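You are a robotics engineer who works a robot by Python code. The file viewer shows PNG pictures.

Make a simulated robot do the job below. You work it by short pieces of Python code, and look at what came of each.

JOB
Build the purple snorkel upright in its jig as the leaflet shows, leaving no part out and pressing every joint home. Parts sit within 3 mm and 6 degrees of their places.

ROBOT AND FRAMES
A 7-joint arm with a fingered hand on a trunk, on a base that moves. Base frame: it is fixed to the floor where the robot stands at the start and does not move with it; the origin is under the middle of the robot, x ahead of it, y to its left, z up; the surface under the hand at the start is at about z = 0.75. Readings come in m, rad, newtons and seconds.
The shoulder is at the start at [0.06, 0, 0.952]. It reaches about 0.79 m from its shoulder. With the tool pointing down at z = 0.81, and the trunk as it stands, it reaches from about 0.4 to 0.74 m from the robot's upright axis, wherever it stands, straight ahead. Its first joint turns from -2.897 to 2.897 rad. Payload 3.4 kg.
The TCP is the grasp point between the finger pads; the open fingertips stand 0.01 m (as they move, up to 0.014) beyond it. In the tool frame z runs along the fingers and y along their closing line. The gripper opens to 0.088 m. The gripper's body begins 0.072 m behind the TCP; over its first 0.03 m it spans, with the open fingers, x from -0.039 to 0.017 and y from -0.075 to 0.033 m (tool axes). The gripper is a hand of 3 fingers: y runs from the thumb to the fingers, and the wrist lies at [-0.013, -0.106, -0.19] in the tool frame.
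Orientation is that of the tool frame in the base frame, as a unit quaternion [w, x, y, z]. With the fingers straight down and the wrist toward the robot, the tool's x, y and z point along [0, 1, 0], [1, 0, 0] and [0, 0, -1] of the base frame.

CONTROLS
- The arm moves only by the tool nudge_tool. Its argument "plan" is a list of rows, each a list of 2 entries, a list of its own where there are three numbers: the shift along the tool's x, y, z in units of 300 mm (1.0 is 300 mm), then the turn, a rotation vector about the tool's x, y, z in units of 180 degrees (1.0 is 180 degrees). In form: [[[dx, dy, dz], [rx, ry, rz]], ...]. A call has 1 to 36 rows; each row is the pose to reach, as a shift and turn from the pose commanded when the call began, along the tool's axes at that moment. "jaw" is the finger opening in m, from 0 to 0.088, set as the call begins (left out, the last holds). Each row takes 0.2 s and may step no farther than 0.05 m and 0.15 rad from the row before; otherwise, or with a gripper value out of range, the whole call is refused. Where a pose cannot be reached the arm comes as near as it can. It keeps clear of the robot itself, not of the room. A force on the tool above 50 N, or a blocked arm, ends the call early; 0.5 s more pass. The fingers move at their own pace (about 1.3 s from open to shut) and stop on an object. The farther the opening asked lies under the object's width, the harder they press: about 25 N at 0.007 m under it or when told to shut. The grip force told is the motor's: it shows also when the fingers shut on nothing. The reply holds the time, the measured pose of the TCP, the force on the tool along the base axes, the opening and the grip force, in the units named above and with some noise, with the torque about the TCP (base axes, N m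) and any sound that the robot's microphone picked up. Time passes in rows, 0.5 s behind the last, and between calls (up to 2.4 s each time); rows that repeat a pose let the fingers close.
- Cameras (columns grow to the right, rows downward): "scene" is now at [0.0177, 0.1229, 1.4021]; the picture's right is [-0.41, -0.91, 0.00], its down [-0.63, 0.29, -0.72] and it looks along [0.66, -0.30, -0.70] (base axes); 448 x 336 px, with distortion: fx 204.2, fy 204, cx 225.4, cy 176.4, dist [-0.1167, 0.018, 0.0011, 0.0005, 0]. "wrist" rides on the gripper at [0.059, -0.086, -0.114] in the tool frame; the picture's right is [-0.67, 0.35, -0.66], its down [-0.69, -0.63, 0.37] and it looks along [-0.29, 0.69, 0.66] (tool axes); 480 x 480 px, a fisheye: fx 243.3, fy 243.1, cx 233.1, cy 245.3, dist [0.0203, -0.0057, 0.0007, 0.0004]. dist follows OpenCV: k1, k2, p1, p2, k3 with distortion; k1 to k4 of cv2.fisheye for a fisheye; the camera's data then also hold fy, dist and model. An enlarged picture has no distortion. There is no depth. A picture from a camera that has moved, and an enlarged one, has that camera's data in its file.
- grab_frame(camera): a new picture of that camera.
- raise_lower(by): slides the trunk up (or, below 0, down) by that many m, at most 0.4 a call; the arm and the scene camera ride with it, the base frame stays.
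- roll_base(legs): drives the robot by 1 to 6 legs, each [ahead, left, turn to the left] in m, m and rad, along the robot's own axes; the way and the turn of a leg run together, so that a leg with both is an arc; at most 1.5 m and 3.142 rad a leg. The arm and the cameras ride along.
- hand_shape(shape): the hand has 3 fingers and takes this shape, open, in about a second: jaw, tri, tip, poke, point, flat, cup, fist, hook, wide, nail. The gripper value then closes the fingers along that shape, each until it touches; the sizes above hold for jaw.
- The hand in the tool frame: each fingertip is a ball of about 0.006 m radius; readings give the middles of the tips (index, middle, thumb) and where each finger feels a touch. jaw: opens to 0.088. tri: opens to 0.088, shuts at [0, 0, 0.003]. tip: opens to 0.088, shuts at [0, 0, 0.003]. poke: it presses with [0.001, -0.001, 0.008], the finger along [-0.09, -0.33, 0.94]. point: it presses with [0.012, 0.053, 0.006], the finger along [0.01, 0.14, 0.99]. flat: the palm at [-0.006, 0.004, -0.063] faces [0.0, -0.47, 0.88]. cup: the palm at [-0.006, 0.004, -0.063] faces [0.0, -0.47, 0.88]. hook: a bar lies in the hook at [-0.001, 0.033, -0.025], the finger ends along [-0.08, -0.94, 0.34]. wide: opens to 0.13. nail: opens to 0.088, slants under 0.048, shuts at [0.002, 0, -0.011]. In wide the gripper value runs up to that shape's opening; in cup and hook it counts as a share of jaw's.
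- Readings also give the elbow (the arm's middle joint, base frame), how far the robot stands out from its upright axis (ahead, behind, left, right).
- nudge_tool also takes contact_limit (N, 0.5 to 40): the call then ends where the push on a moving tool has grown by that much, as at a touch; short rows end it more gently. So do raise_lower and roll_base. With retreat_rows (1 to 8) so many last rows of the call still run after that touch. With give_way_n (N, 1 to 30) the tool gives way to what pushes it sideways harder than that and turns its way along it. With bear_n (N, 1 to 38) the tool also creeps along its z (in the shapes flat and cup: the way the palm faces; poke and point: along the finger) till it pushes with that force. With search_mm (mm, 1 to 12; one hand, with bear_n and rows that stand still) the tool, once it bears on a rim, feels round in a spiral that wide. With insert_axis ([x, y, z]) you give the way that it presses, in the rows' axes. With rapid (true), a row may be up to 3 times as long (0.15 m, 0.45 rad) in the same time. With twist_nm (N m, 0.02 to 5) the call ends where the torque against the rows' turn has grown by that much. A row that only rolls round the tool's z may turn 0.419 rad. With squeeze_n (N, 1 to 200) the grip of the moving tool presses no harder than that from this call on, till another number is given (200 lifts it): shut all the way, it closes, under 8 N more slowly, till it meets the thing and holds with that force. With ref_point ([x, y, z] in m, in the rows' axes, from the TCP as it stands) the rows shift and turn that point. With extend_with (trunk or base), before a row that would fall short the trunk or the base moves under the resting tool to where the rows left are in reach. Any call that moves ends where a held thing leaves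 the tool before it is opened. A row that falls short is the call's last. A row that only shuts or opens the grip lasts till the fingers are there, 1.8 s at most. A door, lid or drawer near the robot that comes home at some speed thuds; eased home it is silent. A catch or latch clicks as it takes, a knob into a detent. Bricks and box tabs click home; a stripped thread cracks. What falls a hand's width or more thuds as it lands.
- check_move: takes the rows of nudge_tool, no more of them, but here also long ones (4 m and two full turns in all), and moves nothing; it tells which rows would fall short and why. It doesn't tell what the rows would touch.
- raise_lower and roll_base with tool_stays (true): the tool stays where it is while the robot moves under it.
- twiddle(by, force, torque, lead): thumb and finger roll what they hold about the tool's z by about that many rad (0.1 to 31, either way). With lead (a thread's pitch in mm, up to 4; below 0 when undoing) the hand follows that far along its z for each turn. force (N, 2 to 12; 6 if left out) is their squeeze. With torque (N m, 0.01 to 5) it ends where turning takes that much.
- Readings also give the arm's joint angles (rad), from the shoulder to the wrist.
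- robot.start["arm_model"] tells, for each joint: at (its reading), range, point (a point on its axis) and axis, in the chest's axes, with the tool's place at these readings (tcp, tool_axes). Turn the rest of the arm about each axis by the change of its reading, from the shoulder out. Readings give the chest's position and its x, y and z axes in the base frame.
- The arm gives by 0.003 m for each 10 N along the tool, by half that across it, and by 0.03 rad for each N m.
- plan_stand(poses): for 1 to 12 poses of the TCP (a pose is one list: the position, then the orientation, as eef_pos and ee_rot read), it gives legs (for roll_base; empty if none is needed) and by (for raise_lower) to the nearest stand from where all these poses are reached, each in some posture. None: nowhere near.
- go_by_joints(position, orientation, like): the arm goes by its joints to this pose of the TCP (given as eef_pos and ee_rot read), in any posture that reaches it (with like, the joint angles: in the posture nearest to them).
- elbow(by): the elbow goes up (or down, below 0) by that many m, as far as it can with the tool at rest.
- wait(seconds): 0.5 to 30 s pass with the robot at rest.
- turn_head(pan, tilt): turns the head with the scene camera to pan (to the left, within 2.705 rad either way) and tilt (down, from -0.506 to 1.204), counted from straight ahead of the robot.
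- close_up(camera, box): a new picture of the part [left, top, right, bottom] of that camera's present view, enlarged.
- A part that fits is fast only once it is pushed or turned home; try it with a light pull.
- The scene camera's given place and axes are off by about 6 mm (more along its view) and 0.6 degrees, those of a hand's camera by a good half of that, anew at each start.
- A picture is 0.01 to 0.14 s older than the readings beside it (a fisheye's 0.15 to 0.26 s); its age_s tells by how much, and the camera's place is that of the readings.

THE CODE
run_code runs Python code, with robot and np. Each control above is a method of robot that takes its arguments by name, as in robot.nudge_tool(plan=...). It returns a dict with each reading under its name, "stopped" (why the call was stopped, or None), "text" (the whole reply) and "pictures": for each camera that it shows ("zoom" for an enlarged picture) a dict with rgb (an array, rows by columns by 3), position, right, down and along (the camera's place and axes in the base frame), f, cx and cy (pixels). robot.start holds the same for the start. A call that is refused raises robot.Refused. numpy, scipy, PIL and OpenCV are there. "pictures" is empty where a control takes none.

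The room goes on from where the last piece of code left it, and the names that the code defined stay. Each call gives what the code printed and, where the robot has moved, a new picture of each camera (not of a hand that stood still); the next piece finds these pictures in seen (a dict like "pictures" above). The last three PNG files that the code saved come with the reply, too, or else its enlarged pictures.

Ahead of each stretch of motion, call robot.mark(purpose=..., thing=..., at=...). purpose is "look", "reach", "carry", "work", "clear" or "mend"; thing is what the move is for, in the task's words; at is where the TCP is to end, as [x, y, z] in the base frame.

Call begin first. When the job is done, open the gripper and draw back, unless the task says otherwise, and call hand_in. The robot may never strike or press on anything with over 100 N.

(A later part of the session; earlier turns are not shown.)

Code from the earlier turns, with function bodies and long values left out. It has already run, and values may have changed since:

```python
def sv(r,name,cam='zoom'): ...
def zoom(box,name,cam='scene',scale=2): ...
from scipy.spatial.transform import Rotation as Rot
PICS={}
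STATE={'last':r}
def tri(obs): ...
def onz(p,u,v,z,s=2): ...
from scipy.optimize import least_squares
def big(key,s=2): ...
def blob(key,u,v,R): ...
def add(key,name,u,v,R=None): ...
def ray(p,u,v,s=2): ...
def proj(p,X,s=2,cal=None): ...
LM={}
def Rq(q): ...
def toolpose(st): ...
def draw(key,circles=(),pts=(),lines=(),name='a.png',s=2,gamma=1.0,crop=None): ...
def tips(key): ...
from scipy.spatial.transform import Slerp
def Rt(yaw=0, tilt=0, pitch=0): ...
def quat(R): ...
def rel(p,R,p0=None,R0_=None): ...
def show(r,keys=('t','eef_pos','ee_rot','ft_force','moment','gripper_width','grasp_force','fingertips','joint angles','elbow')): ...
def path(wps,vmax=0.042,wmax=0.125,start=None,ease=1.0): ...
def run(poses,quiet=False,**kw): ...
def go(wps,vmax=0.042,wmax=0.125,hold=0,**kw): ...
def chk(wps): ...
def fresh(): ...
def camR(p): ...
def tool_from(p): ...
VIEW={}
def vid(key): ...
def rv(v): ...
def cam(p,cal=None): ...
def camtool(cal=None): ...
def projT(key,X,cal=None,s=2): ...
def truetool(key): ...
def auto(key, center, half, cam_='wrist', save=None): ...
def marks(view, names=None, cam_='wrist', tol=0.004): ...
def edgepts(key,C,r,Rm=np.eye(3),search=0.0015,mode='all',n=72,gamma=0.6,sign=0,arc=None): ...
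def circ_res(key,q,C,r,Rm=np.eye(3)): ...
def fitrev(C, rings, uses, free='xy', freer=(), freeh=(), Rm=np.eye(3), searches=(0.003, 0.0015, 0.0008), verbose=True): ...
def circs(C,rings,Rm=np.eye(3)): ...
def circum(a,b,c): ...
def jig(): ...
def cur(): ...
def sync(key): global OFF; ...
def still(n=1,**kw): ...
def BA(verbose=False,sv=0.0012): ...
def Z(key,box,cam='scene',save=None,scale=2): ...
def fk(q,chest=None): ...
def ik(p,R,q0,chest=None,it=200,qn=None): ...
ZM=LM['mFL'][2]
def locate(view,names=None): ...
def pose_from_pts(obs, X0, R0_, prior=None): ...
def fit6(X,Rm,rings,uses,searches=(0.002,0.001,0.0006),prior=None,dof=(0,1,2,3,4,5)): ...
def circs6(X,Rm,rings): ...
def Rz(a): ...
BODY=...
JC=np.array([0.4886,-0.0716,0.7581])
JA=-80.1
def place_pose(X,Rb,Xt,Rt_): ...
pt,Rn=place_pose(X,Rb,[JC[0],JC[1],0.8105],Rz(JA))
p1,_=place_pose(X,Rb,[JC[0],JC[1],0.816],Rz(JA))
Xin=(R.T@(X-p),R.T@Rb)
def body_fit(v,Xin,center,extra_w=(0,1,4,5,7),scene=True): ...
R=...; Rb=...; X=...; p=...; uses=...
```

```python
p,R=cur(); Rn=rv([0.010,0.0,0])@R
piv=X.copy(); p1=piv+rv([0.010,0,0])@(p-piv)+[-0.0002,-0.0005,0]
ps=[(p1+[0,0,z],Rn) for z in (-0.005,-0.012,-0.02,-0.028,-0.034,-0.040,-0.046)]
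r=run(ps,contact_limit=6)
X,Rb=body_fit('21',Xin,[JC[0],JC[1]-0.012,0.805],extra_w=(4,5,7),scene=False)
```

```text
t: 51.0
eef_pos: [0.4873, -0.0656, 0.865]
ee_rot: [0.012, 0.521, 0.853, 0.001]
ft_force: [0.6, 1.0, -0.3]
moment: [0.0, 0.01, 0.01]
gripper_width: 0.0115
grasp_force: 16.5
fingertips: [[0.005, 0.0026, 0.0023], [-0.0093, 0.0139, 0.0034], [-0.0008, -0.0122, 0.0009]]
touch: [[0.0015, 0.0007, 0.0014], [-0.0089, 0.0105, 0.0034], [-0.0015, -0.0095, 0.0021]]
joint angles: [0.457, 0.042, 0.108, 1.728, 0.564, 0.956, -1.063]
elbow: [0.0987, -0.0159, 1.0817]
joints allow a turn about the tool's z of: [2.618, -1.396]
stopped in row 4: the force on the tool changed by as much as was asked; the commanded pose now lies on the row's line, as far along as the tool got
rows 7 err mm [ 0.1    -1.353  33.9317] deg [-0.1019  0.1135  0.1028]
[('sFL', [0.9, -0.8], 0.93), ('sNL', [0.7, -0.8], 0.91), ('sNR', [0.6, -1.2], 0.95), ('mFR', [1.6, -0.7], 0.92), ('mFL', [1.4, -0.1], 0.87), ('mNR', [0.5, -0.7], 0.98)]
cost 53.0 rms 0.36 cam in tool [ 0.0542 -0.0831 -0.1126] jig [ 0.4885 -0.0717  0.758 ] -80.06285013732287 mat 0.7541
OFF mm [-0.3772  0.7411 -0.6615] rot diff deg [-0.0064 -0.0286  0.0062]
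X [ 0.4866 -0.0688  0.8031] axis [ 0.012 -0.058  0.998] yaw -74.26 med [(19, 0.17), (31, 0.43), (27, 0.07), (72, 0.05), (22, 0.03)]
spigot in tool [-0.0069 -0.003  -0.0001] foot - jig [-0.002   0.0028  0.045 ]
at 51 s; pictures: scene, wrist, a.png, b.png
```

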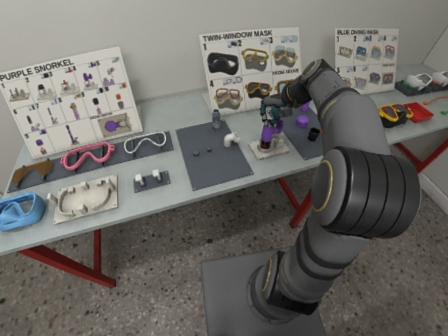

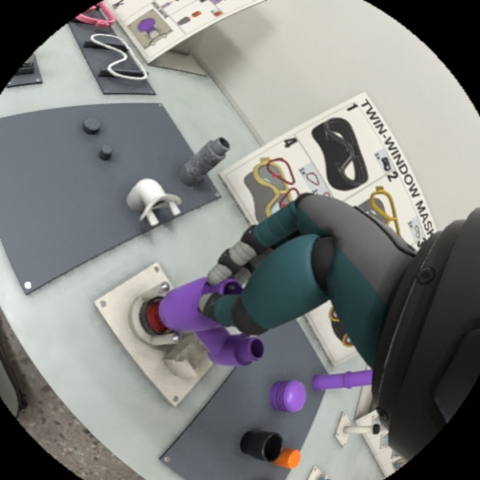

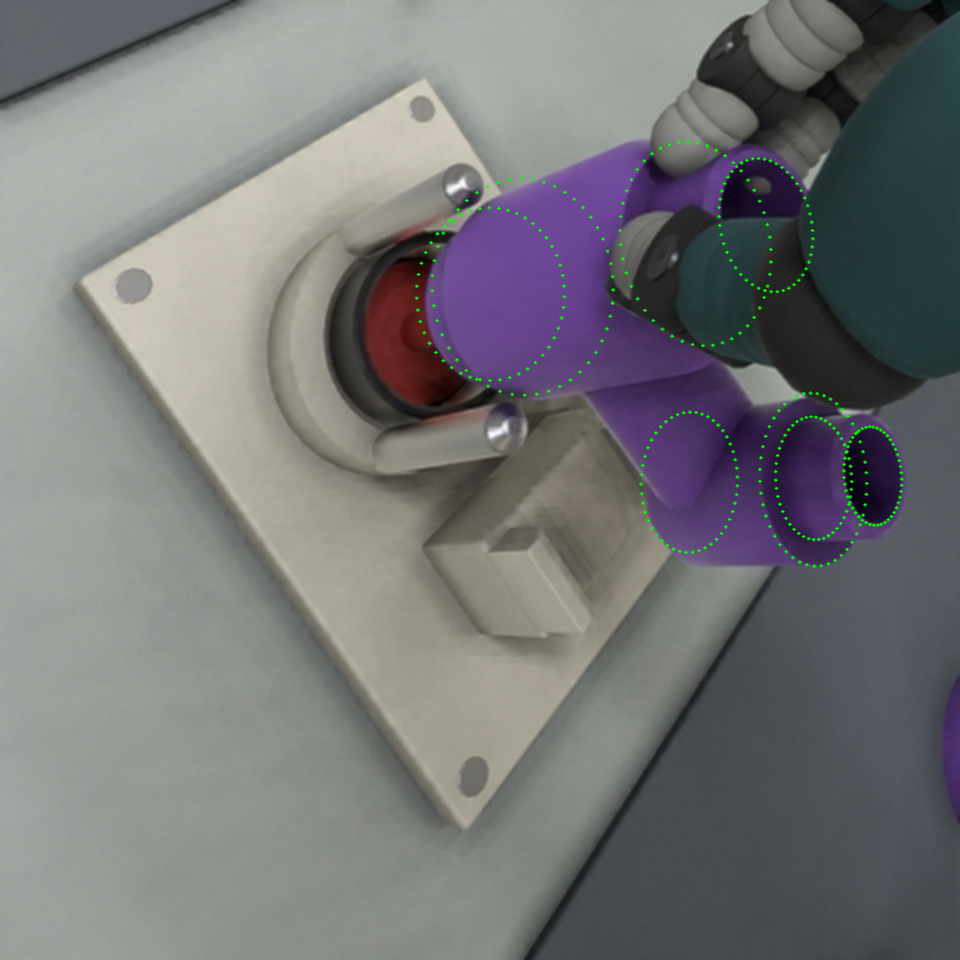

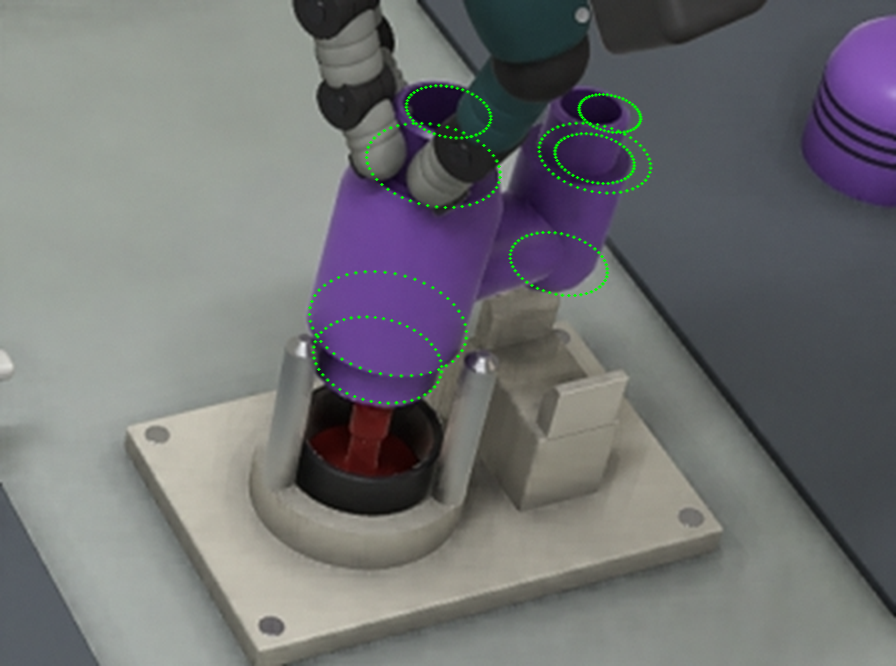

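```python
add('w21_held','pL',465,186); add('w21_held','pN',511,429)
marks('s21',['sFL','sNL','sNR','mFR','mNL','mNR','uN','mFL','rFL'],cam_='scene'); BA(); sync('w21_held')
X,Rb=pose_from_pts([('w21_held',[0,0,0.0693],764,200),('w21_held',[0.046,0,0.0572],873,476),('s21_held',[0.046,0,0.0572],596,106),('s21_held',[0,0,0.0693],448,108),('s21_held',[0,0,0.0005],380,364),('w21_held',[0,0,0.0005],500,300)],X,Rb)
uses=[('w21_held',i,'near') for i in (0,1,4,5,7)]+[('w21_held',6,'all'),('w21_held',3,'all',dict(arc=(60,170)))]+[('s21_held',i,'near') for i in(0,1,4,5,7)]+[('s21_held',6,'all')]
X,Rb=fit6(X,Rb,BODY,uses,searches=(0.0015,0.001,0.0006)); p,R=cur()
print('spigot in tool',R.T@(X+Rb@[0,0,0.0615]-p),'foot',X-JC,'edge',X+Rb@[0,0,0.0114]-JC)
draw('w21_held',circs6(X,Rb,BODY),name='a.png'); draw('s21_held',circs6(X,Rb,BODY),name='b.png')
print([ (LM[k]-JC).round(4) for k in('pL','pF','pN')])
```

```text
[('sFL', [0.0, -0.0], 0.96), ('sNL', [0.1, -0.0], 0.97), ('sNR', [0.0, -0.1], 0.94), ('mFR', [0.0, 0.0], 0.82), ('mNL', [-0.0, 0.0], 0.94), ('mNR', [0.1, 0.0], 0.88), ('uN', [0.1, 0.1], 0.89), ('mFL', [0.1, 0.1], 0.93), ('rFL', [0.1, -0.1], 0.93)]
cost 55.1 rms 0.36 cam in tool [ 0.0542 -0.083  -0.1126] jig [ 0.4885 -0.0717  0.758 ] -80.07094077546182 mat 0.7541
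OFF mm [-0.3554  0.761  -0.6146] rot diff deg [-0.0112 -0.0168  0.005 ]
res [ 0.5  3.3  1.2 -3.1  5.1  1.1 -4.7  0.5  0.5 -1.8 -2.5 -1.1]
X [ 0.4883 -0.0705  0.8011] axis [ 0.015 -0.019  1.   ] yaw -75.79 med [(29, 0.12), (26, 0.25), (20, 0.12), (30, 0.19), (28, 0.13), (72, 0.18), (22, 0.26), (32, 0.61), (31, 0.25), (13, 0.45), (32, 0.38), (23, 0.42), (47, 0.48)]
spigot in tool [-0.0071 -0.0011  0.0019] foot [-0.0003  0.0011  0.043 ] edge [-0.0001  0.0009  0.0544]
[array([-0.0039,  0.022 ,  0.0551]), array([ 0.0197, -0.0105,  0.0551]), array([-0.0148, -0.0169,  0.0551])]
at 51 s; pictures: a.png, b.png
```

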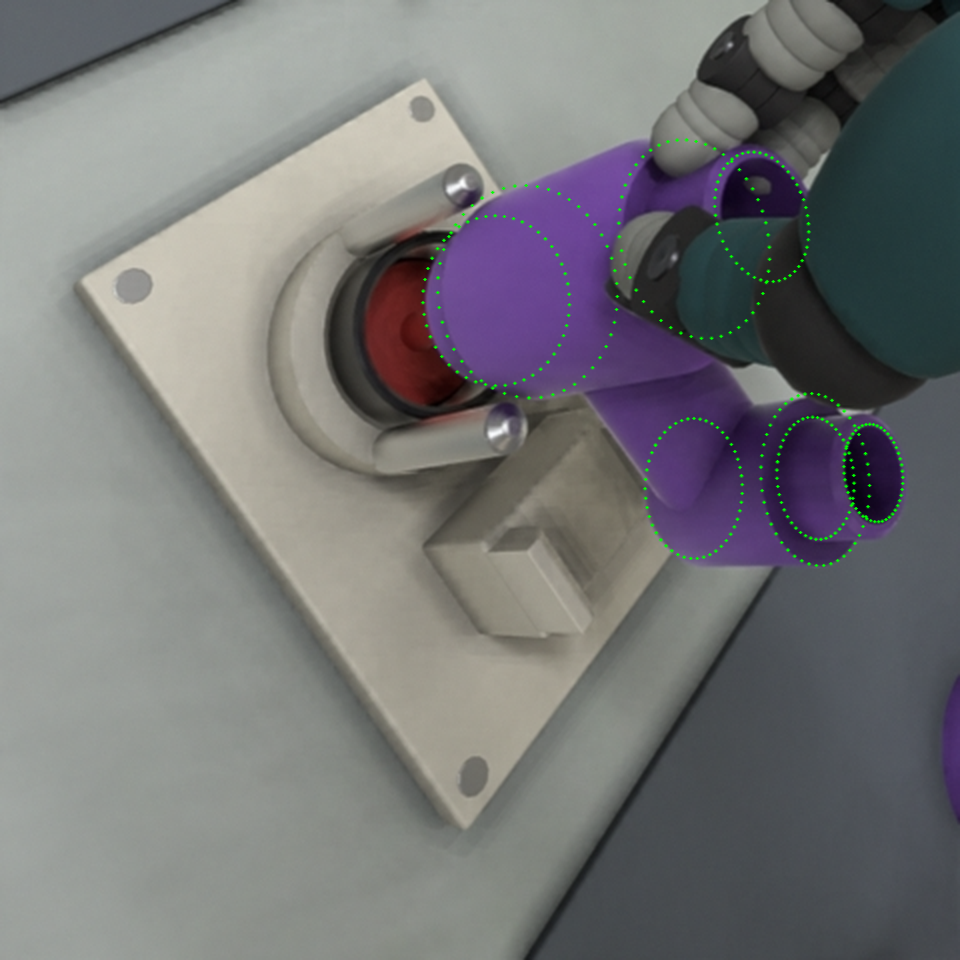

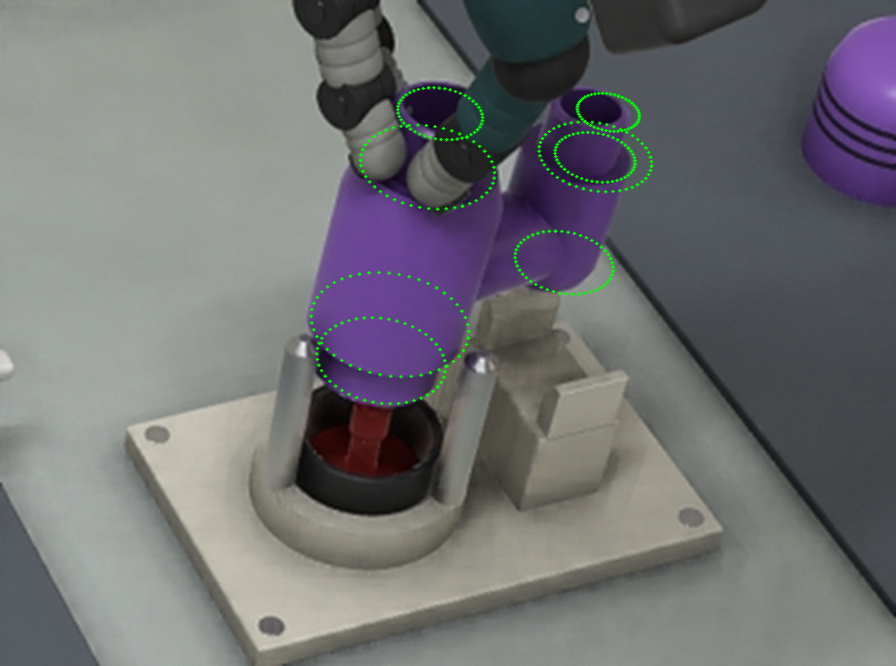

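```python
r=robot.wait(seconds=0.5); STATE['last']=r; show(r)
locate('w22',['sFL','sNL','sNR','mFR','mFL','mNR'])
auto('w22_held',[JC[0],JC[1]-0.012,0.82],0.07,save='a.png'); auto('s22_held',[JC[0],JC[1]-0.012,0.82],0.075,cam_='scene',save='b.png'); VIEW['s22']=VIEW['s21']
```

```text
t: 51.5
eef_pos: [0.4878, -0.0656, 0.8646]
ee_rot: [0.012, 0.521, 0.853, 0.001]
ft_force: [0.5, 0.6, -0.7]
mean force: [0.01, 0.37, -0.29]
moment: [0.02, 0.04, -0.02]
gripper_width: 0.0101
grasp_force: 12.7
fingertips: [[0.0039, 0.0015, 0.0023], [-0.0093, 0.0139, 0.0034], [0.0012, -0.0111, 0.002]]
touch: [[-0.0001, 0.0011, 0.0037], [-0.0088, 0.0093, 0.003], [-0.0022, -0.0074, 0.0016]]
joint angles: [0.457, 0.045, 0.108, 1.726, 0.565, 0.956, -1.065]
elbow: [0.1044, -0.0172, 1.0817]
[('sFL', [0.6, -0.4], 0.94), ('sNL', [0.5, -0.3], 0.92), ('sNR', [0.3, -0.5], 0.95), ('mFR', [0.8, -0.6], 0.93), ('mFL', [1.0, -0.4], 0.88), ('mNR', [0.5, -0.3], 0.98)]
cost 56.2 rms 0.36 cam in tool [ 0.0542 -0.083  -0.1126] jig [ 0.4886 -0.0717  0.758 ] -80.07515495121551 mat 0.754
OFF mm [-0.409   0.3777 -0.1201] rot diff deg [ 0.0348 -0.0537  0.0484]
at 52 s; pictures: scene, wrist, a.png, b.png
```

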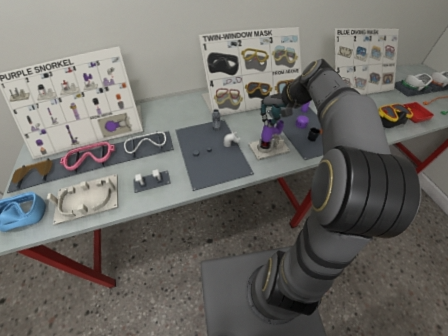

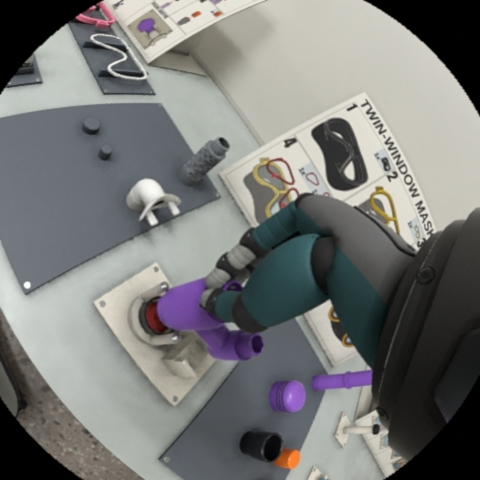

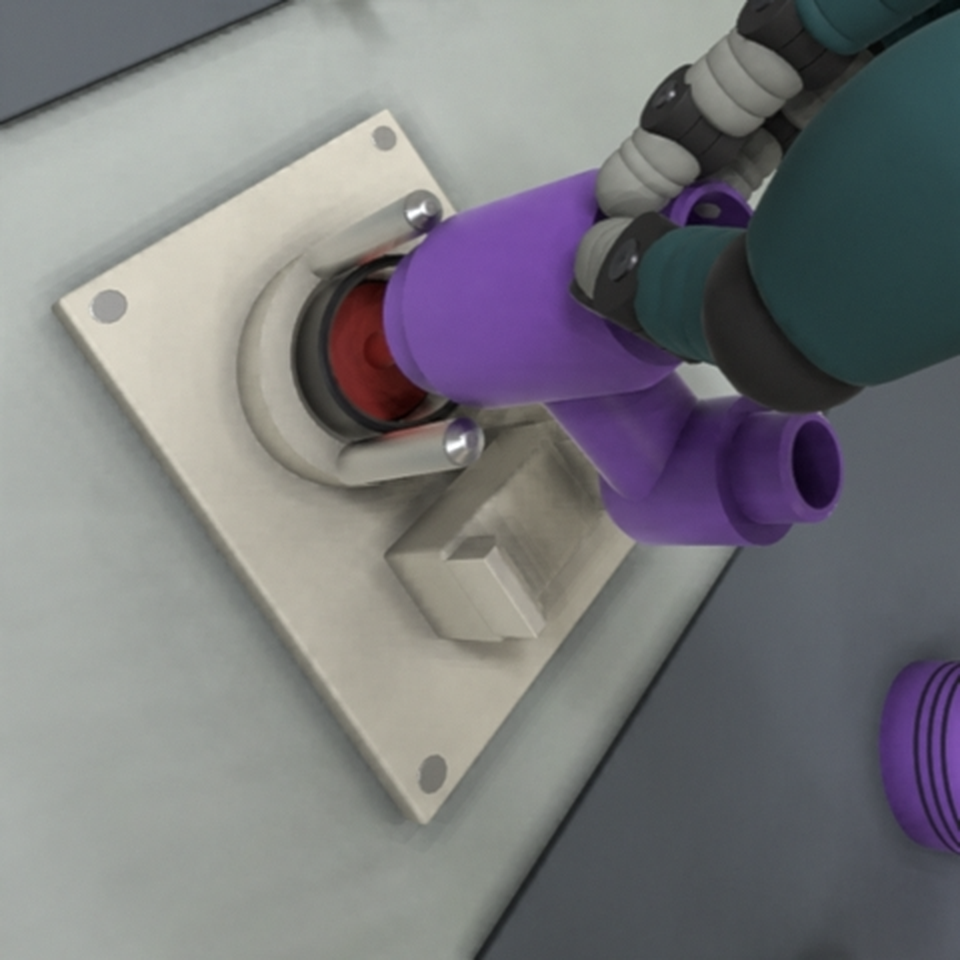

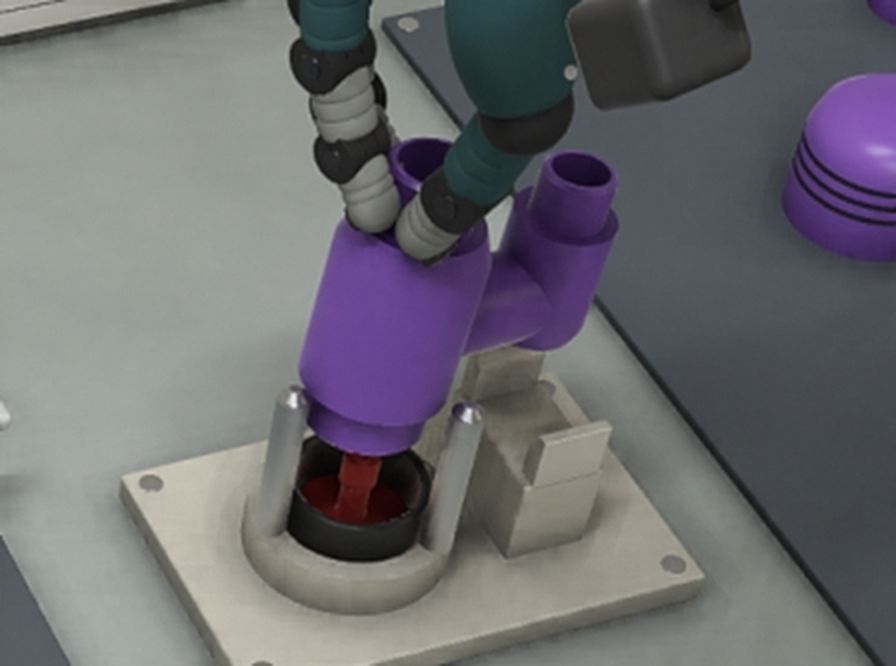

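```python
add('w22_held','pL',425,211); add('w22_held','pN',467,442); BA(); sync('w22_held')
X,Rb=pose_from_pts([('w22_held',[0.046,0,0.0572],816,465),('s22_held',[0.046,0,0.0572],579,171),('s22_held',[0,0,0.0693],438,166),('s22_held',[0,0,0.0005],365,418),('w22_held',[0,0,0.0005],450,312),('s22_held',[0.046,0,0.0153],543,320)],X,Rb)
uses=[('w22_held',i,'near') for i in (0,1,4,5,7)]+[('w22_held',6,'all')]+[('s22_held',i,'near') for i in(0,1,4,5,7)]+[('s22_held',6,'all'),('s22_held',3,'all',dict(arc=(60,200)))]
X,Rb=fit6(X,Rb,BODY,uses,searches=(0.0015,0.0015,0.001,0.0006)); p,R=cur()
print('spigot in tool',R.T@(X+Rb@[0,0,0.0615]-p),'foot',X-JC,'edge',X+Rb@[0,0,0.0114]-JC)
draw('w22_held',circs6(X,Rb,BODY),name='a.png'); draw('s22_held',circs6(X,Rb,BODY),name='b.png')
```

```text
cost 57.3 rms 0.37 cam in tool [ 0.0542 -0.083  -0.1126] jig [ 0.4886 -0.0717  0.758 ] -80.08197698082326 mat 0.754
OFF mm [-0.3882  0.3869 -0.0738] rot diff deg [ 0.0319 -0.0413  0.0483]
res [-1.2  1.9  1.8 -1.6 -2.  -0.5  0.7 -0.8 -0.2  2.  -4.1 -0.2]
X [ 0.489  -0.0694  0.7988] axis [ 0.081 -0.102  0.992] yaw -69.44 med [(30, 0.09), (29, 0.1), (24, 0.4), (31, 0.37), (30, 0.28), (72, 0.35), (32, 0.35), (32, 0.12), (26, 0.35), (31, 0.34), (32, 0.34), (72, 0.23), (28, 0.2)]
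spigot in tool [-0.0122  0.001   0.005 ] foot [0.0004 0.0022 0.0407] edge [0.0013 0.0011 0.052 ]
at 52 s; pictures: a.png, b.png
```

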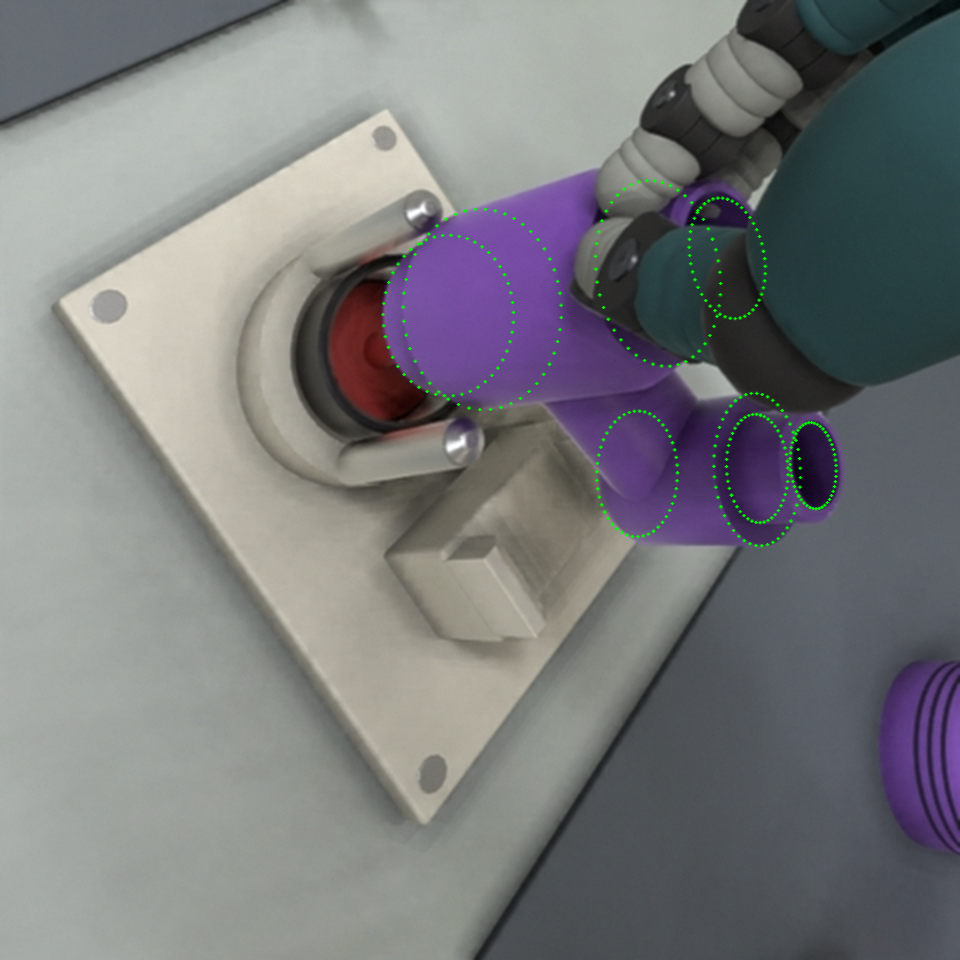

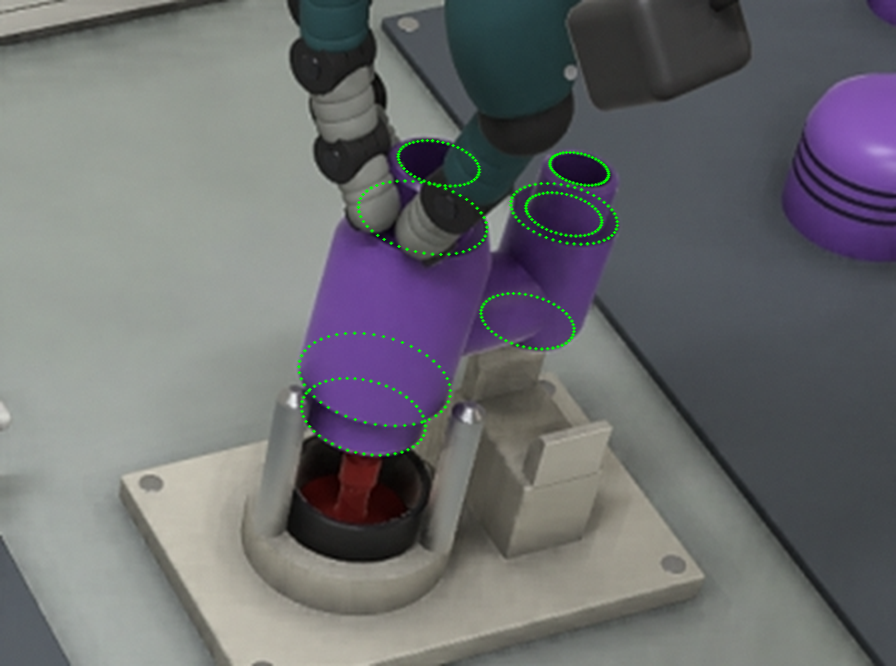

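```python
robot.mark(purpose='mend',thing='purple body',at=list(map(float,cur()[0]-[0,0,0.015])))
p,R=cur(); Xin=(R.T@(X-p),R.T@Rb)
p1,Rn=place_pose(X,Rb,JC+[0,0,0.0425],Rz(JA))
sl=Slerp([0,1],Rot.from_matrix([R,Rn]))
ps=[((p+p1)/2+[0,0,0.0005],sl(0.5).as_matrix()),(p1,Rn),(p1+[0,0,-0.004],Rn),(p1+[0,0,-0.009],Rn),(p1+[0,0,-0.014],Rn),(p1+[0,0,-0.014],Rn)]
r=run(ps,contact_limit=6,squeeze_n=8)
def body_fit(v,Xin,center,ew=(4,5,7),es=(4,5,7)):
    locate('w'+v,['sFL','sNL','sNR','mFR','mFL','mNR'])
    auto(f'w{v}_held',center,0.07); auto(f's{v}_held',center,0.075,cam_='scene'); VIEW['s'+v]=VIEW['s21']
    p,R=cur(); X,Rb=p+R@Xin[0],R@Xin[1]
    uses=[(f'w{v}_held',i,'near') for i in ew]+[(f'w{v}_held',6,'all')]+[(f's{v}_held',i,'near') for i in es]+[(f's{v}_held',6,'all'),(f's{v}_held',3,'all',dict(arc=(60,200)))]
    X,Rb=fit6(X,Rb,BODY,uses,searches=(0.002,0.0015,0.001,0.0006))
    print('spigot in tool',R.T@(X+Rb@[0,0,0.0615]-p),'foot - jig',X-JC)
    draw(f'w{v}_held',circs6(X,Rb,BODY),name='a.png'); draw(f's{v}_held',circs6(X,Rb,BODY),name='b.png')
    return X,Rb
X,Rb=body_fit('23',Xin,[JC[0],JC[1]-0.012,0.81],ew=(0,1,4,5,7),es=(0,1,4,5,7))
```

```text
t: 53.0
eef_pos: [0.4833, -0.0611, 0.8499]
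ee_rot: [0.07, 0.598, 0.798, -0.028]
ft_force: [0.7, -0.2, -0.1]
moment: [0.02, -0.03, -0.03]
gripper_width: 0.0113
grasp_force: 5.6
fingertips: [[0.005, 0.0046, 0.0023], [-0.0103, 0.0126, 0.0031], [0.0008, -0.013, 0.0019]]
touch: [[0.0038, 0.0044, 0.0089], [-0.0094, 0.009, 0.0041], [-0.002, -0.0104, 0.0025]]
joint angles: [0.414, -0.089, 0.157, 1.927, 0.394, 0.674, -0.819]
elbow: [0.0702, -0.0001, 1.0828]
joints allow a turn about the tool's z of: [2.618, -1.92]
rows 6 err mm [-0.9474 -1.0281 -1.4127] deg [ 0.0735  0.0705 -0.0985]
[('sFL', [-1.2, -0.2], 0.94), ('sNL', [-0.3, -0.2], 0.96), ('sNR', [-0.3, 1.2], 0.94), ('mFR', [-3.0, -0.6], 0.91), ('mFL', [-3.1, -2.9], 0.82), ('mNR', [0.2, -0.8], 0.98)]
cost 61.5 rms 0.36 cam in tool [ 0.0542 -0.083  -0.1126] jig [ 0.4886 -0.0718  0.7578] -80.07581305412202 mat 0.7539
OFF mm [-0.4782  0.329   2.1447] rot diff deg [-0.0732 -0.0118  0.0888]
X [ 0.4887 -0.0723  0.7848] axis [ 0.029 -0.002  1.   ] yaw -82.57 med [(30, 0.37), (30, 0.14), (22, 0.41), (32, 0.42), (29, 0.32), (66, 0.28), (32, 0.48), (31, 0.48), (29, 0.55), (29, 0.42), (29, 0.58), (50, 0.41), (9, 0.71)]
spigot in tool [-0.0123  0.0038  0.0078] foot - jig [ 0.0001 -0.0007  0.0267]
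at 53 s; pictures: scene, wrist, a.png, b.png
```

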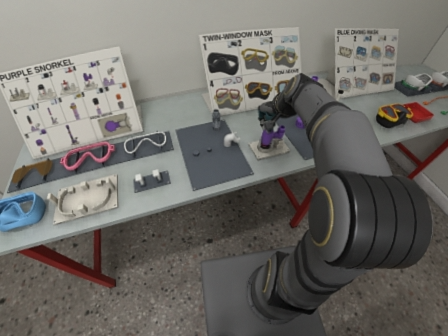

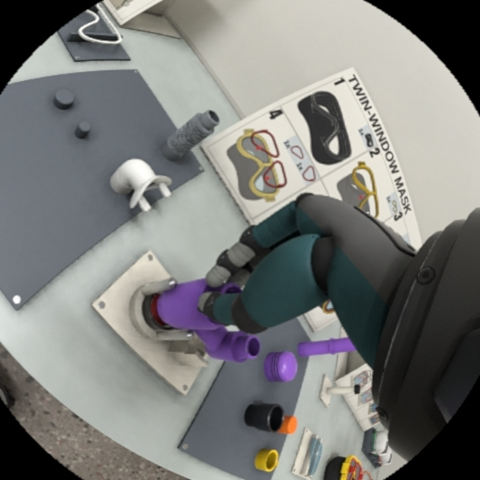

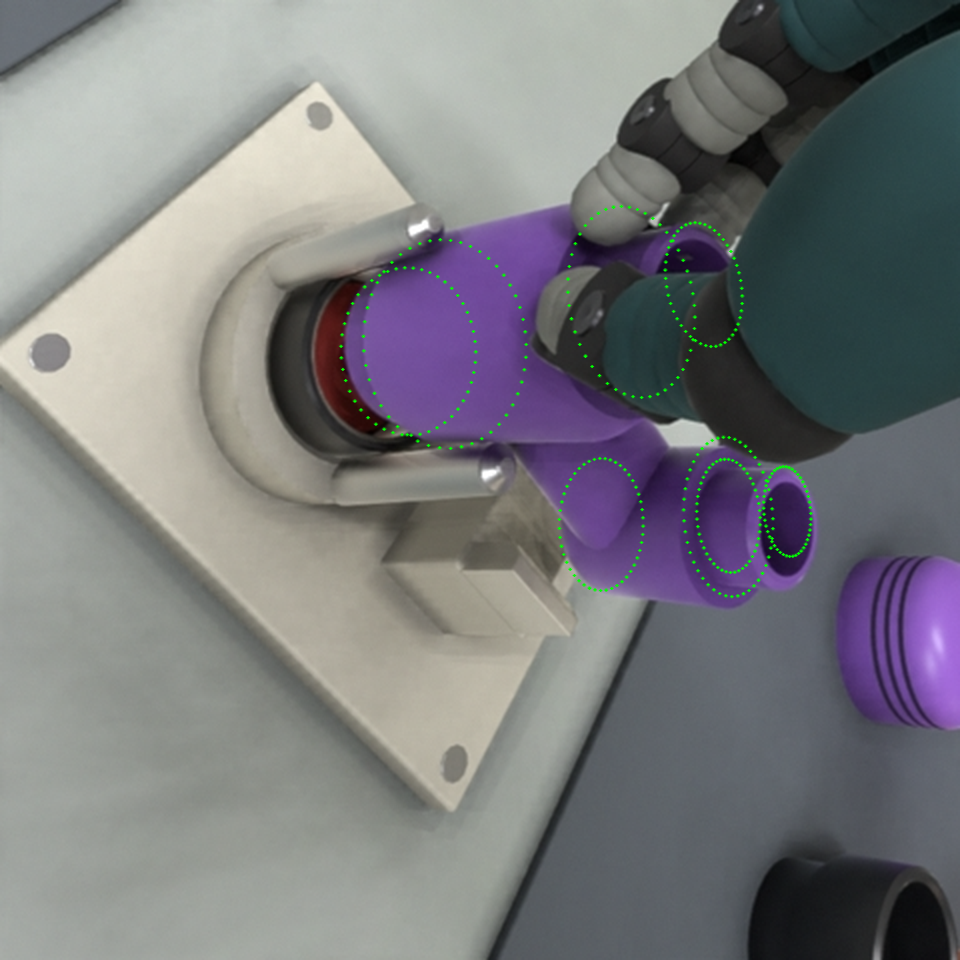

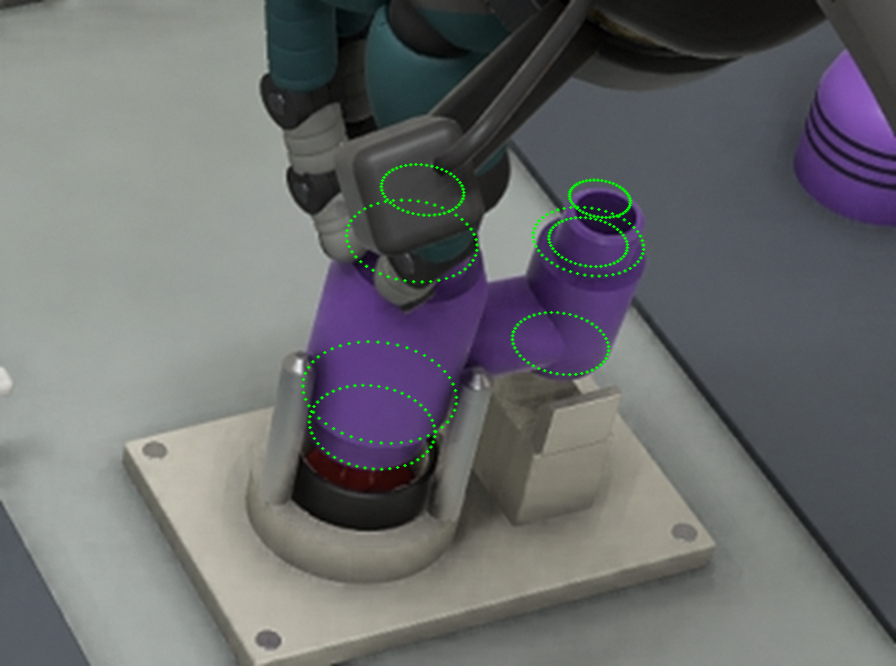

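```python
add('w23_held','pL',428,227); add('w23_held','pN',499,470); BA(); sync('w23_held')
pri=lambda t,R: np.r_[((t+R@[0,0,0.014])[:2]-JC[:2])/0.0004]
X,Rb=pose_from_pts([('w23_held',[0.046,0,0.0572],787,529),('s23_held',[0.046,0,0.0572],606,211),('w23_held',[0,0,0.0693],703,297),('s23_held',[0,0,0.0005],373,426),('w23_held',[0,0,0.0005],412,352),('s23_held',[0.046,0,0.0153],568,346)],X,Rb,prior=pri)
uses=[('w23_held',i,'near') for i in (0,1,4,5,7)]+[('w23_held',6,'all'),('w23_held',3,'all',dict(arc=(60,150)))]+[('s23_held',i,'near') for i in(0,1,4,5,7)]+[('s23_held',6,'all')]
X,Rb=fit6(X,Rb,BODY,uses,searches=(0.001,0.001,0.0006)); p,R=cur()
print('spigot in tool',R.T@(X+Rb@[0,0,0.0615]-p),'foot',X-JC,'side bottom',Rz(-JA)@(X+Rb@[0.046,0,0.0153]-JC))
draw('w23_held',circs6(X,Rb,BODY),name='a.png'); draw('s23_held',circs6(X,Rb,BODY),name='b.png')
# cradle corners
for a,b in [((('w1_jig',737,546),('w12_jig',597,676))),((('w1_jig',812,634),('w12_jig',662,788)))]:
    Xc,e=tri([a,b]); print(Rz(-JA)@(Xc-JC),e)
```

```text
cost 64.8 rms 0.38 cam in tool [ 0.0542 -0.083  -0.1126] jig [ 0.4886 -0.0718  0.7578] -80.07823122103242 mat 0.7539
OFF mm [-0.4412  0.3355  2.2224] rot diff deg [-0.0753  0.0122  0.0877]
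res [-1.7  0.5  1.  -2.4 -0.5 -0.7 -0.1 -0.5  0.2 -0.8 -1.4  0.7 -1.  -1.9]
X [ 0.4887 -0.0718  0.7861] axis [-0.033 -0.02   0.999] yaw -82.57 med [(29, 0.25), (29, 0.27), (20, 0.38), (31, 0.23), (30, 0.27), (72, 0.27), (18, 0.05), (32, 0.53), (32, 0.59), (29, 0.42), (32, 0.38), (29, 0.51), (70, 0.47)]
spigot in tool [-0.012   0.      0.0064] foot [ 0.0001 -0.0002  0.028 ] side bottom [ 0.0464 -0.0024  0.0425]
[ 0.0362 -0.0134  0.0363] [0.02, 0.02]
[ 0.0564 -0.0175  0.0369] [0.08, 0.08]
at 53 s; pictures: a.png, b.png
```

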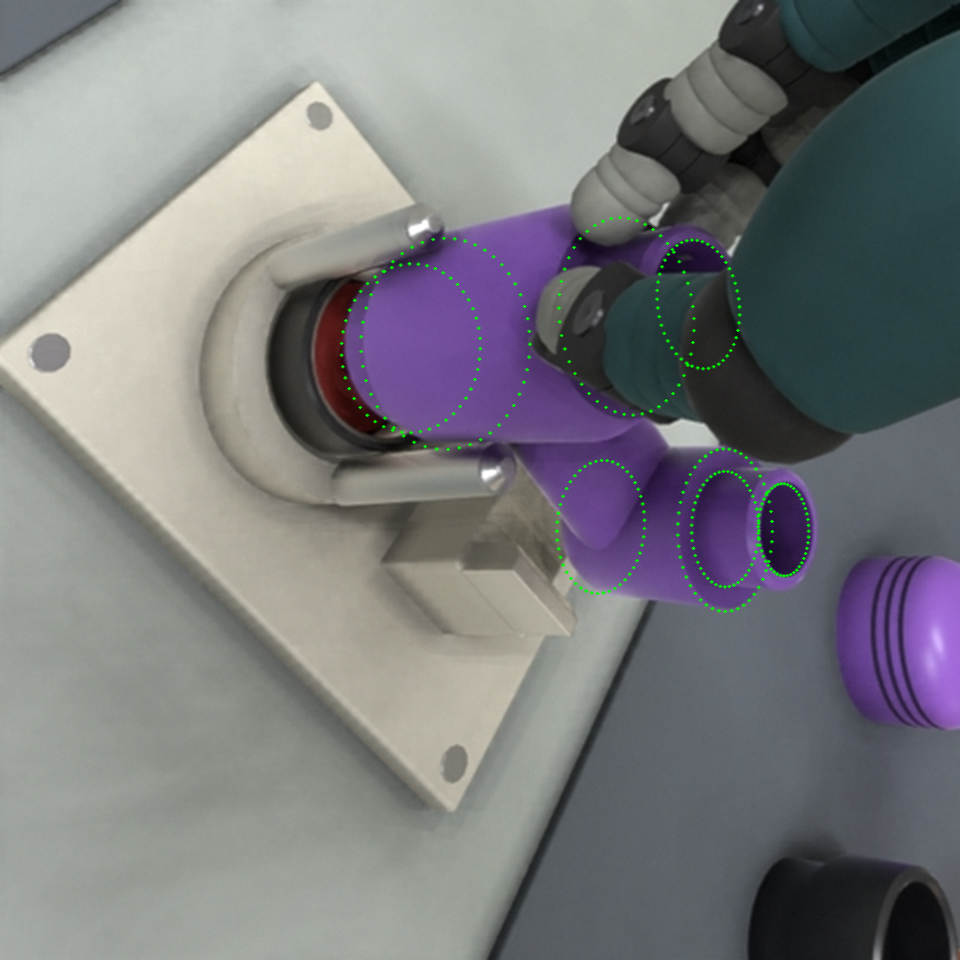

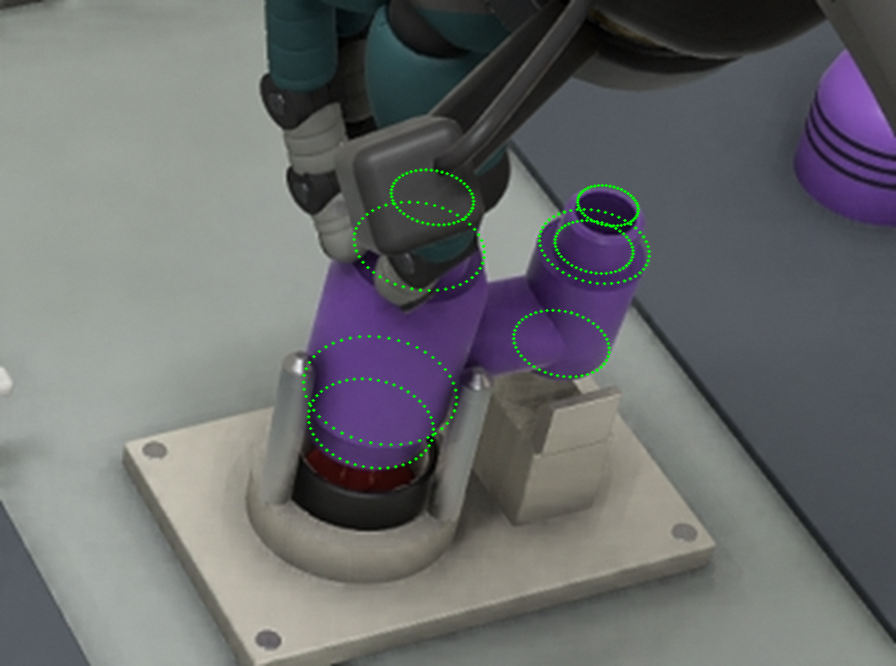

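```python
robot.mark(purpose='carry',thing='purple body',at=list(map(float,cur()[0]-[0,0,0.017])))
Rb_=rv([0.012,-0.022,0])@Rz(-83); X_=np.array([0.4887,-0.0718,0.785])
p1,Rn=place_pose(X_,Rb_,[JC[0],JC[1],0.783],Rz(JA))
ps=[(p1+[0,0,z],Rn) for z in (0,-0.003,-0.006,-0.009,-0.012,-0.015,-0.017,-0.017)]
r=run(ps,contact_limit=6)
locate('w24',['sFL','sNL','sNR','mFR','mFL','mNR'])
c=[JC[0],JC[1]-0.012,0.80]
auto('w24_held',c,0.06); auto('s24_held',c,0.065,cam_='scene'); VIEW['s24']=VIEW['s21']
XS=JC+[0,0,0.0103]
draw('w24_held',circs6(XS,Rz(JA),BODY[1:]),name='a.png'); draw('s24_held',circs6(XS,Rz(JA),BODY[1:]),name='b.png')
```

```text
t: 55.2
eef_pos: [0.4862, -0.058, 0.8329]
ee_rot: [0.07, 0.579, 0.812, -0.038]
ft_force: [0.2, 0.0, 3.9]
moment: [-0.07, 0.0, -0.01]
gripper_width: 0.0105
grasp_force: 7.4
fingertips: [[0.0036, 0.0013, 0.0023], [-0.0092, 0.0122, 0.0029], [0.0003, -0.0131, 0.0021]]
touch: [[-0.0013, -0.0013, 0.0023], [-0.0096, 0.0089, 0.0054], [-0.0022, -0.0112, 0.0047]]
joint angles: [0.405, -0.054, 0.155, 1.939, 0.408, 0.651, -0.881]
elbow: [0.0827, -0.0033, 1.087]
joints allow a turn about the tool's z of: [0.349, -1.92]
heard: snap
rows 8 err mm [2.117  2.3306 2.025 ] deg [-0.2954 -0.394  -0.2786]
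[('sFL', [1.1, 1.0], 0.92), ('sNL', [1.0, 1.1], 0.95), ('sNR', [0.9, 1.0], 0.92), ('mFR', [1.0, 0.9], 0.91), ('mNR', [1.0, 1.2], 0.99)]
cost 65.8 rms 0.38 cam in tool [ 0.0542 -0.083  -0.1126] jig [ 0.4886 -0.0717  0.7579] -80.07584752568872 mat 0.7539
OFF mm [-0.8893 -0.9819 -0.102 ] rot diff deg [-0.0032  0.141  -0.0164]
at 55 s; pictures: scene, wrist, a.png, b.png
```

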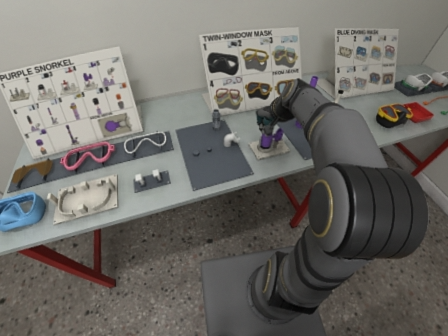

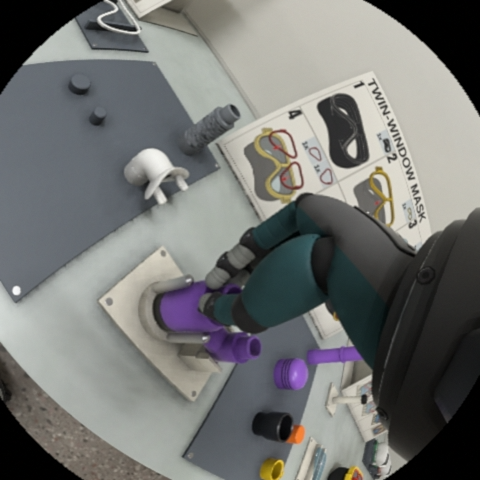

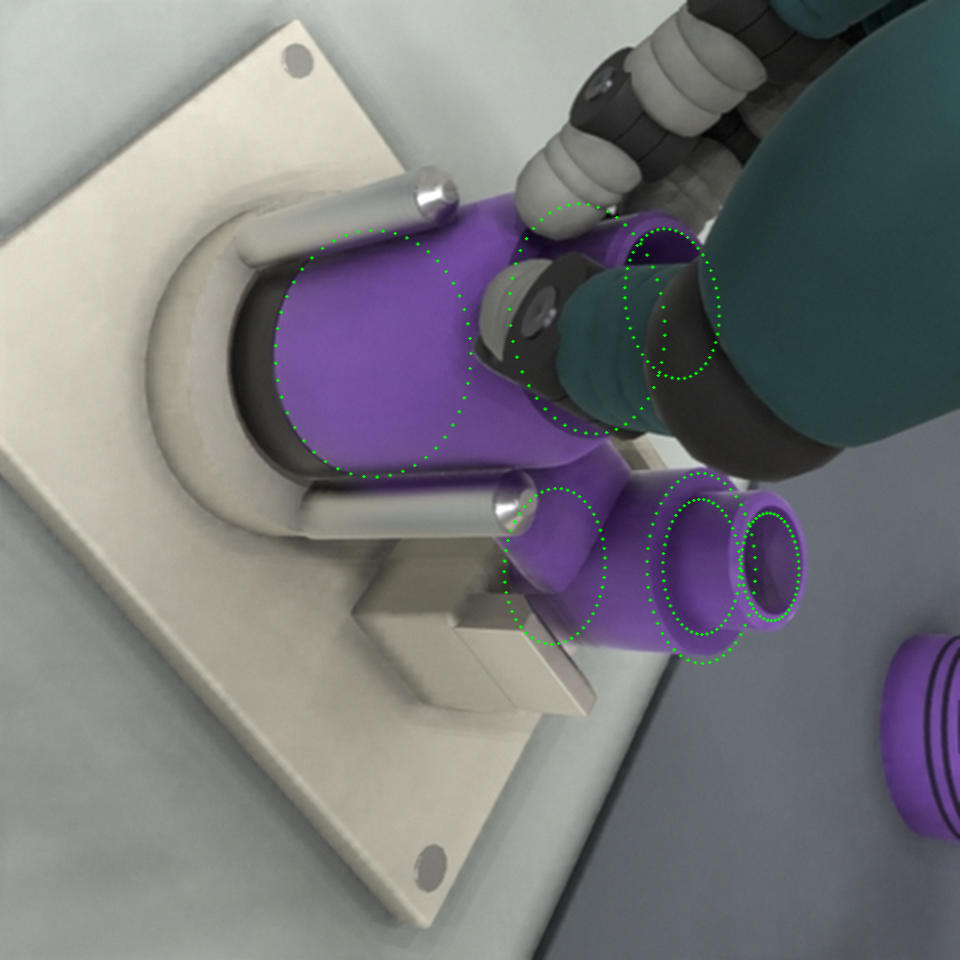

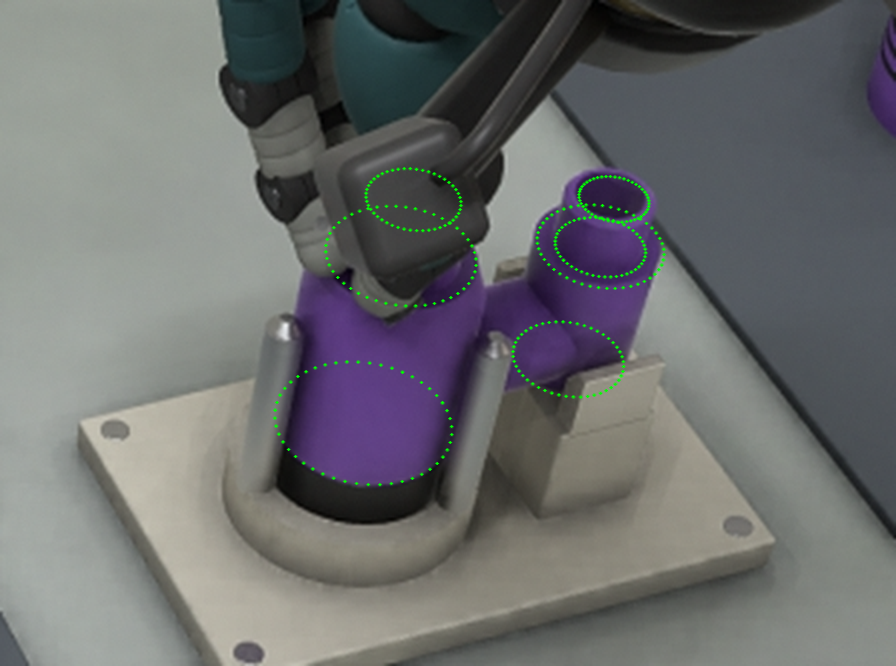

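```python
auto('w24_mouth',[0.533,0.037,0.78],0.045,save='a.png'); auto('s24_mouth',[0.533,0.037,0.78],0.05,cam_='scene',save='b.png')
Xm=onz('s2_mouth',439,572,ZM); print(Xm)
Cm,gm,_=fitrev(Xm,[[0.0005,0.0125],[0.014,0.0125]],[(k,i,'near') for k in('w24_mouth','s24_mouth','s2_mouth','w0_mouth','w1_left','w17_body') for i in(0,)],free='xy',freer=(0,))
draw('w0_mouth',circs(Cm,gm),name='c.png')
```

```text
[0.5262 0.0521 0.754 ]
C [0.5271 0.0522 0.754 ] rings [[0.5, 11.7], [14.0, 12.5]] axis [0. 0. 1.] med mm [(31, 0.28), (32, 0.47), (32, 0.09), (32, 0.27), (31, 0.14), (31, 0.19)]
at 55 s; pictures: a.png, b.png, c.png
```

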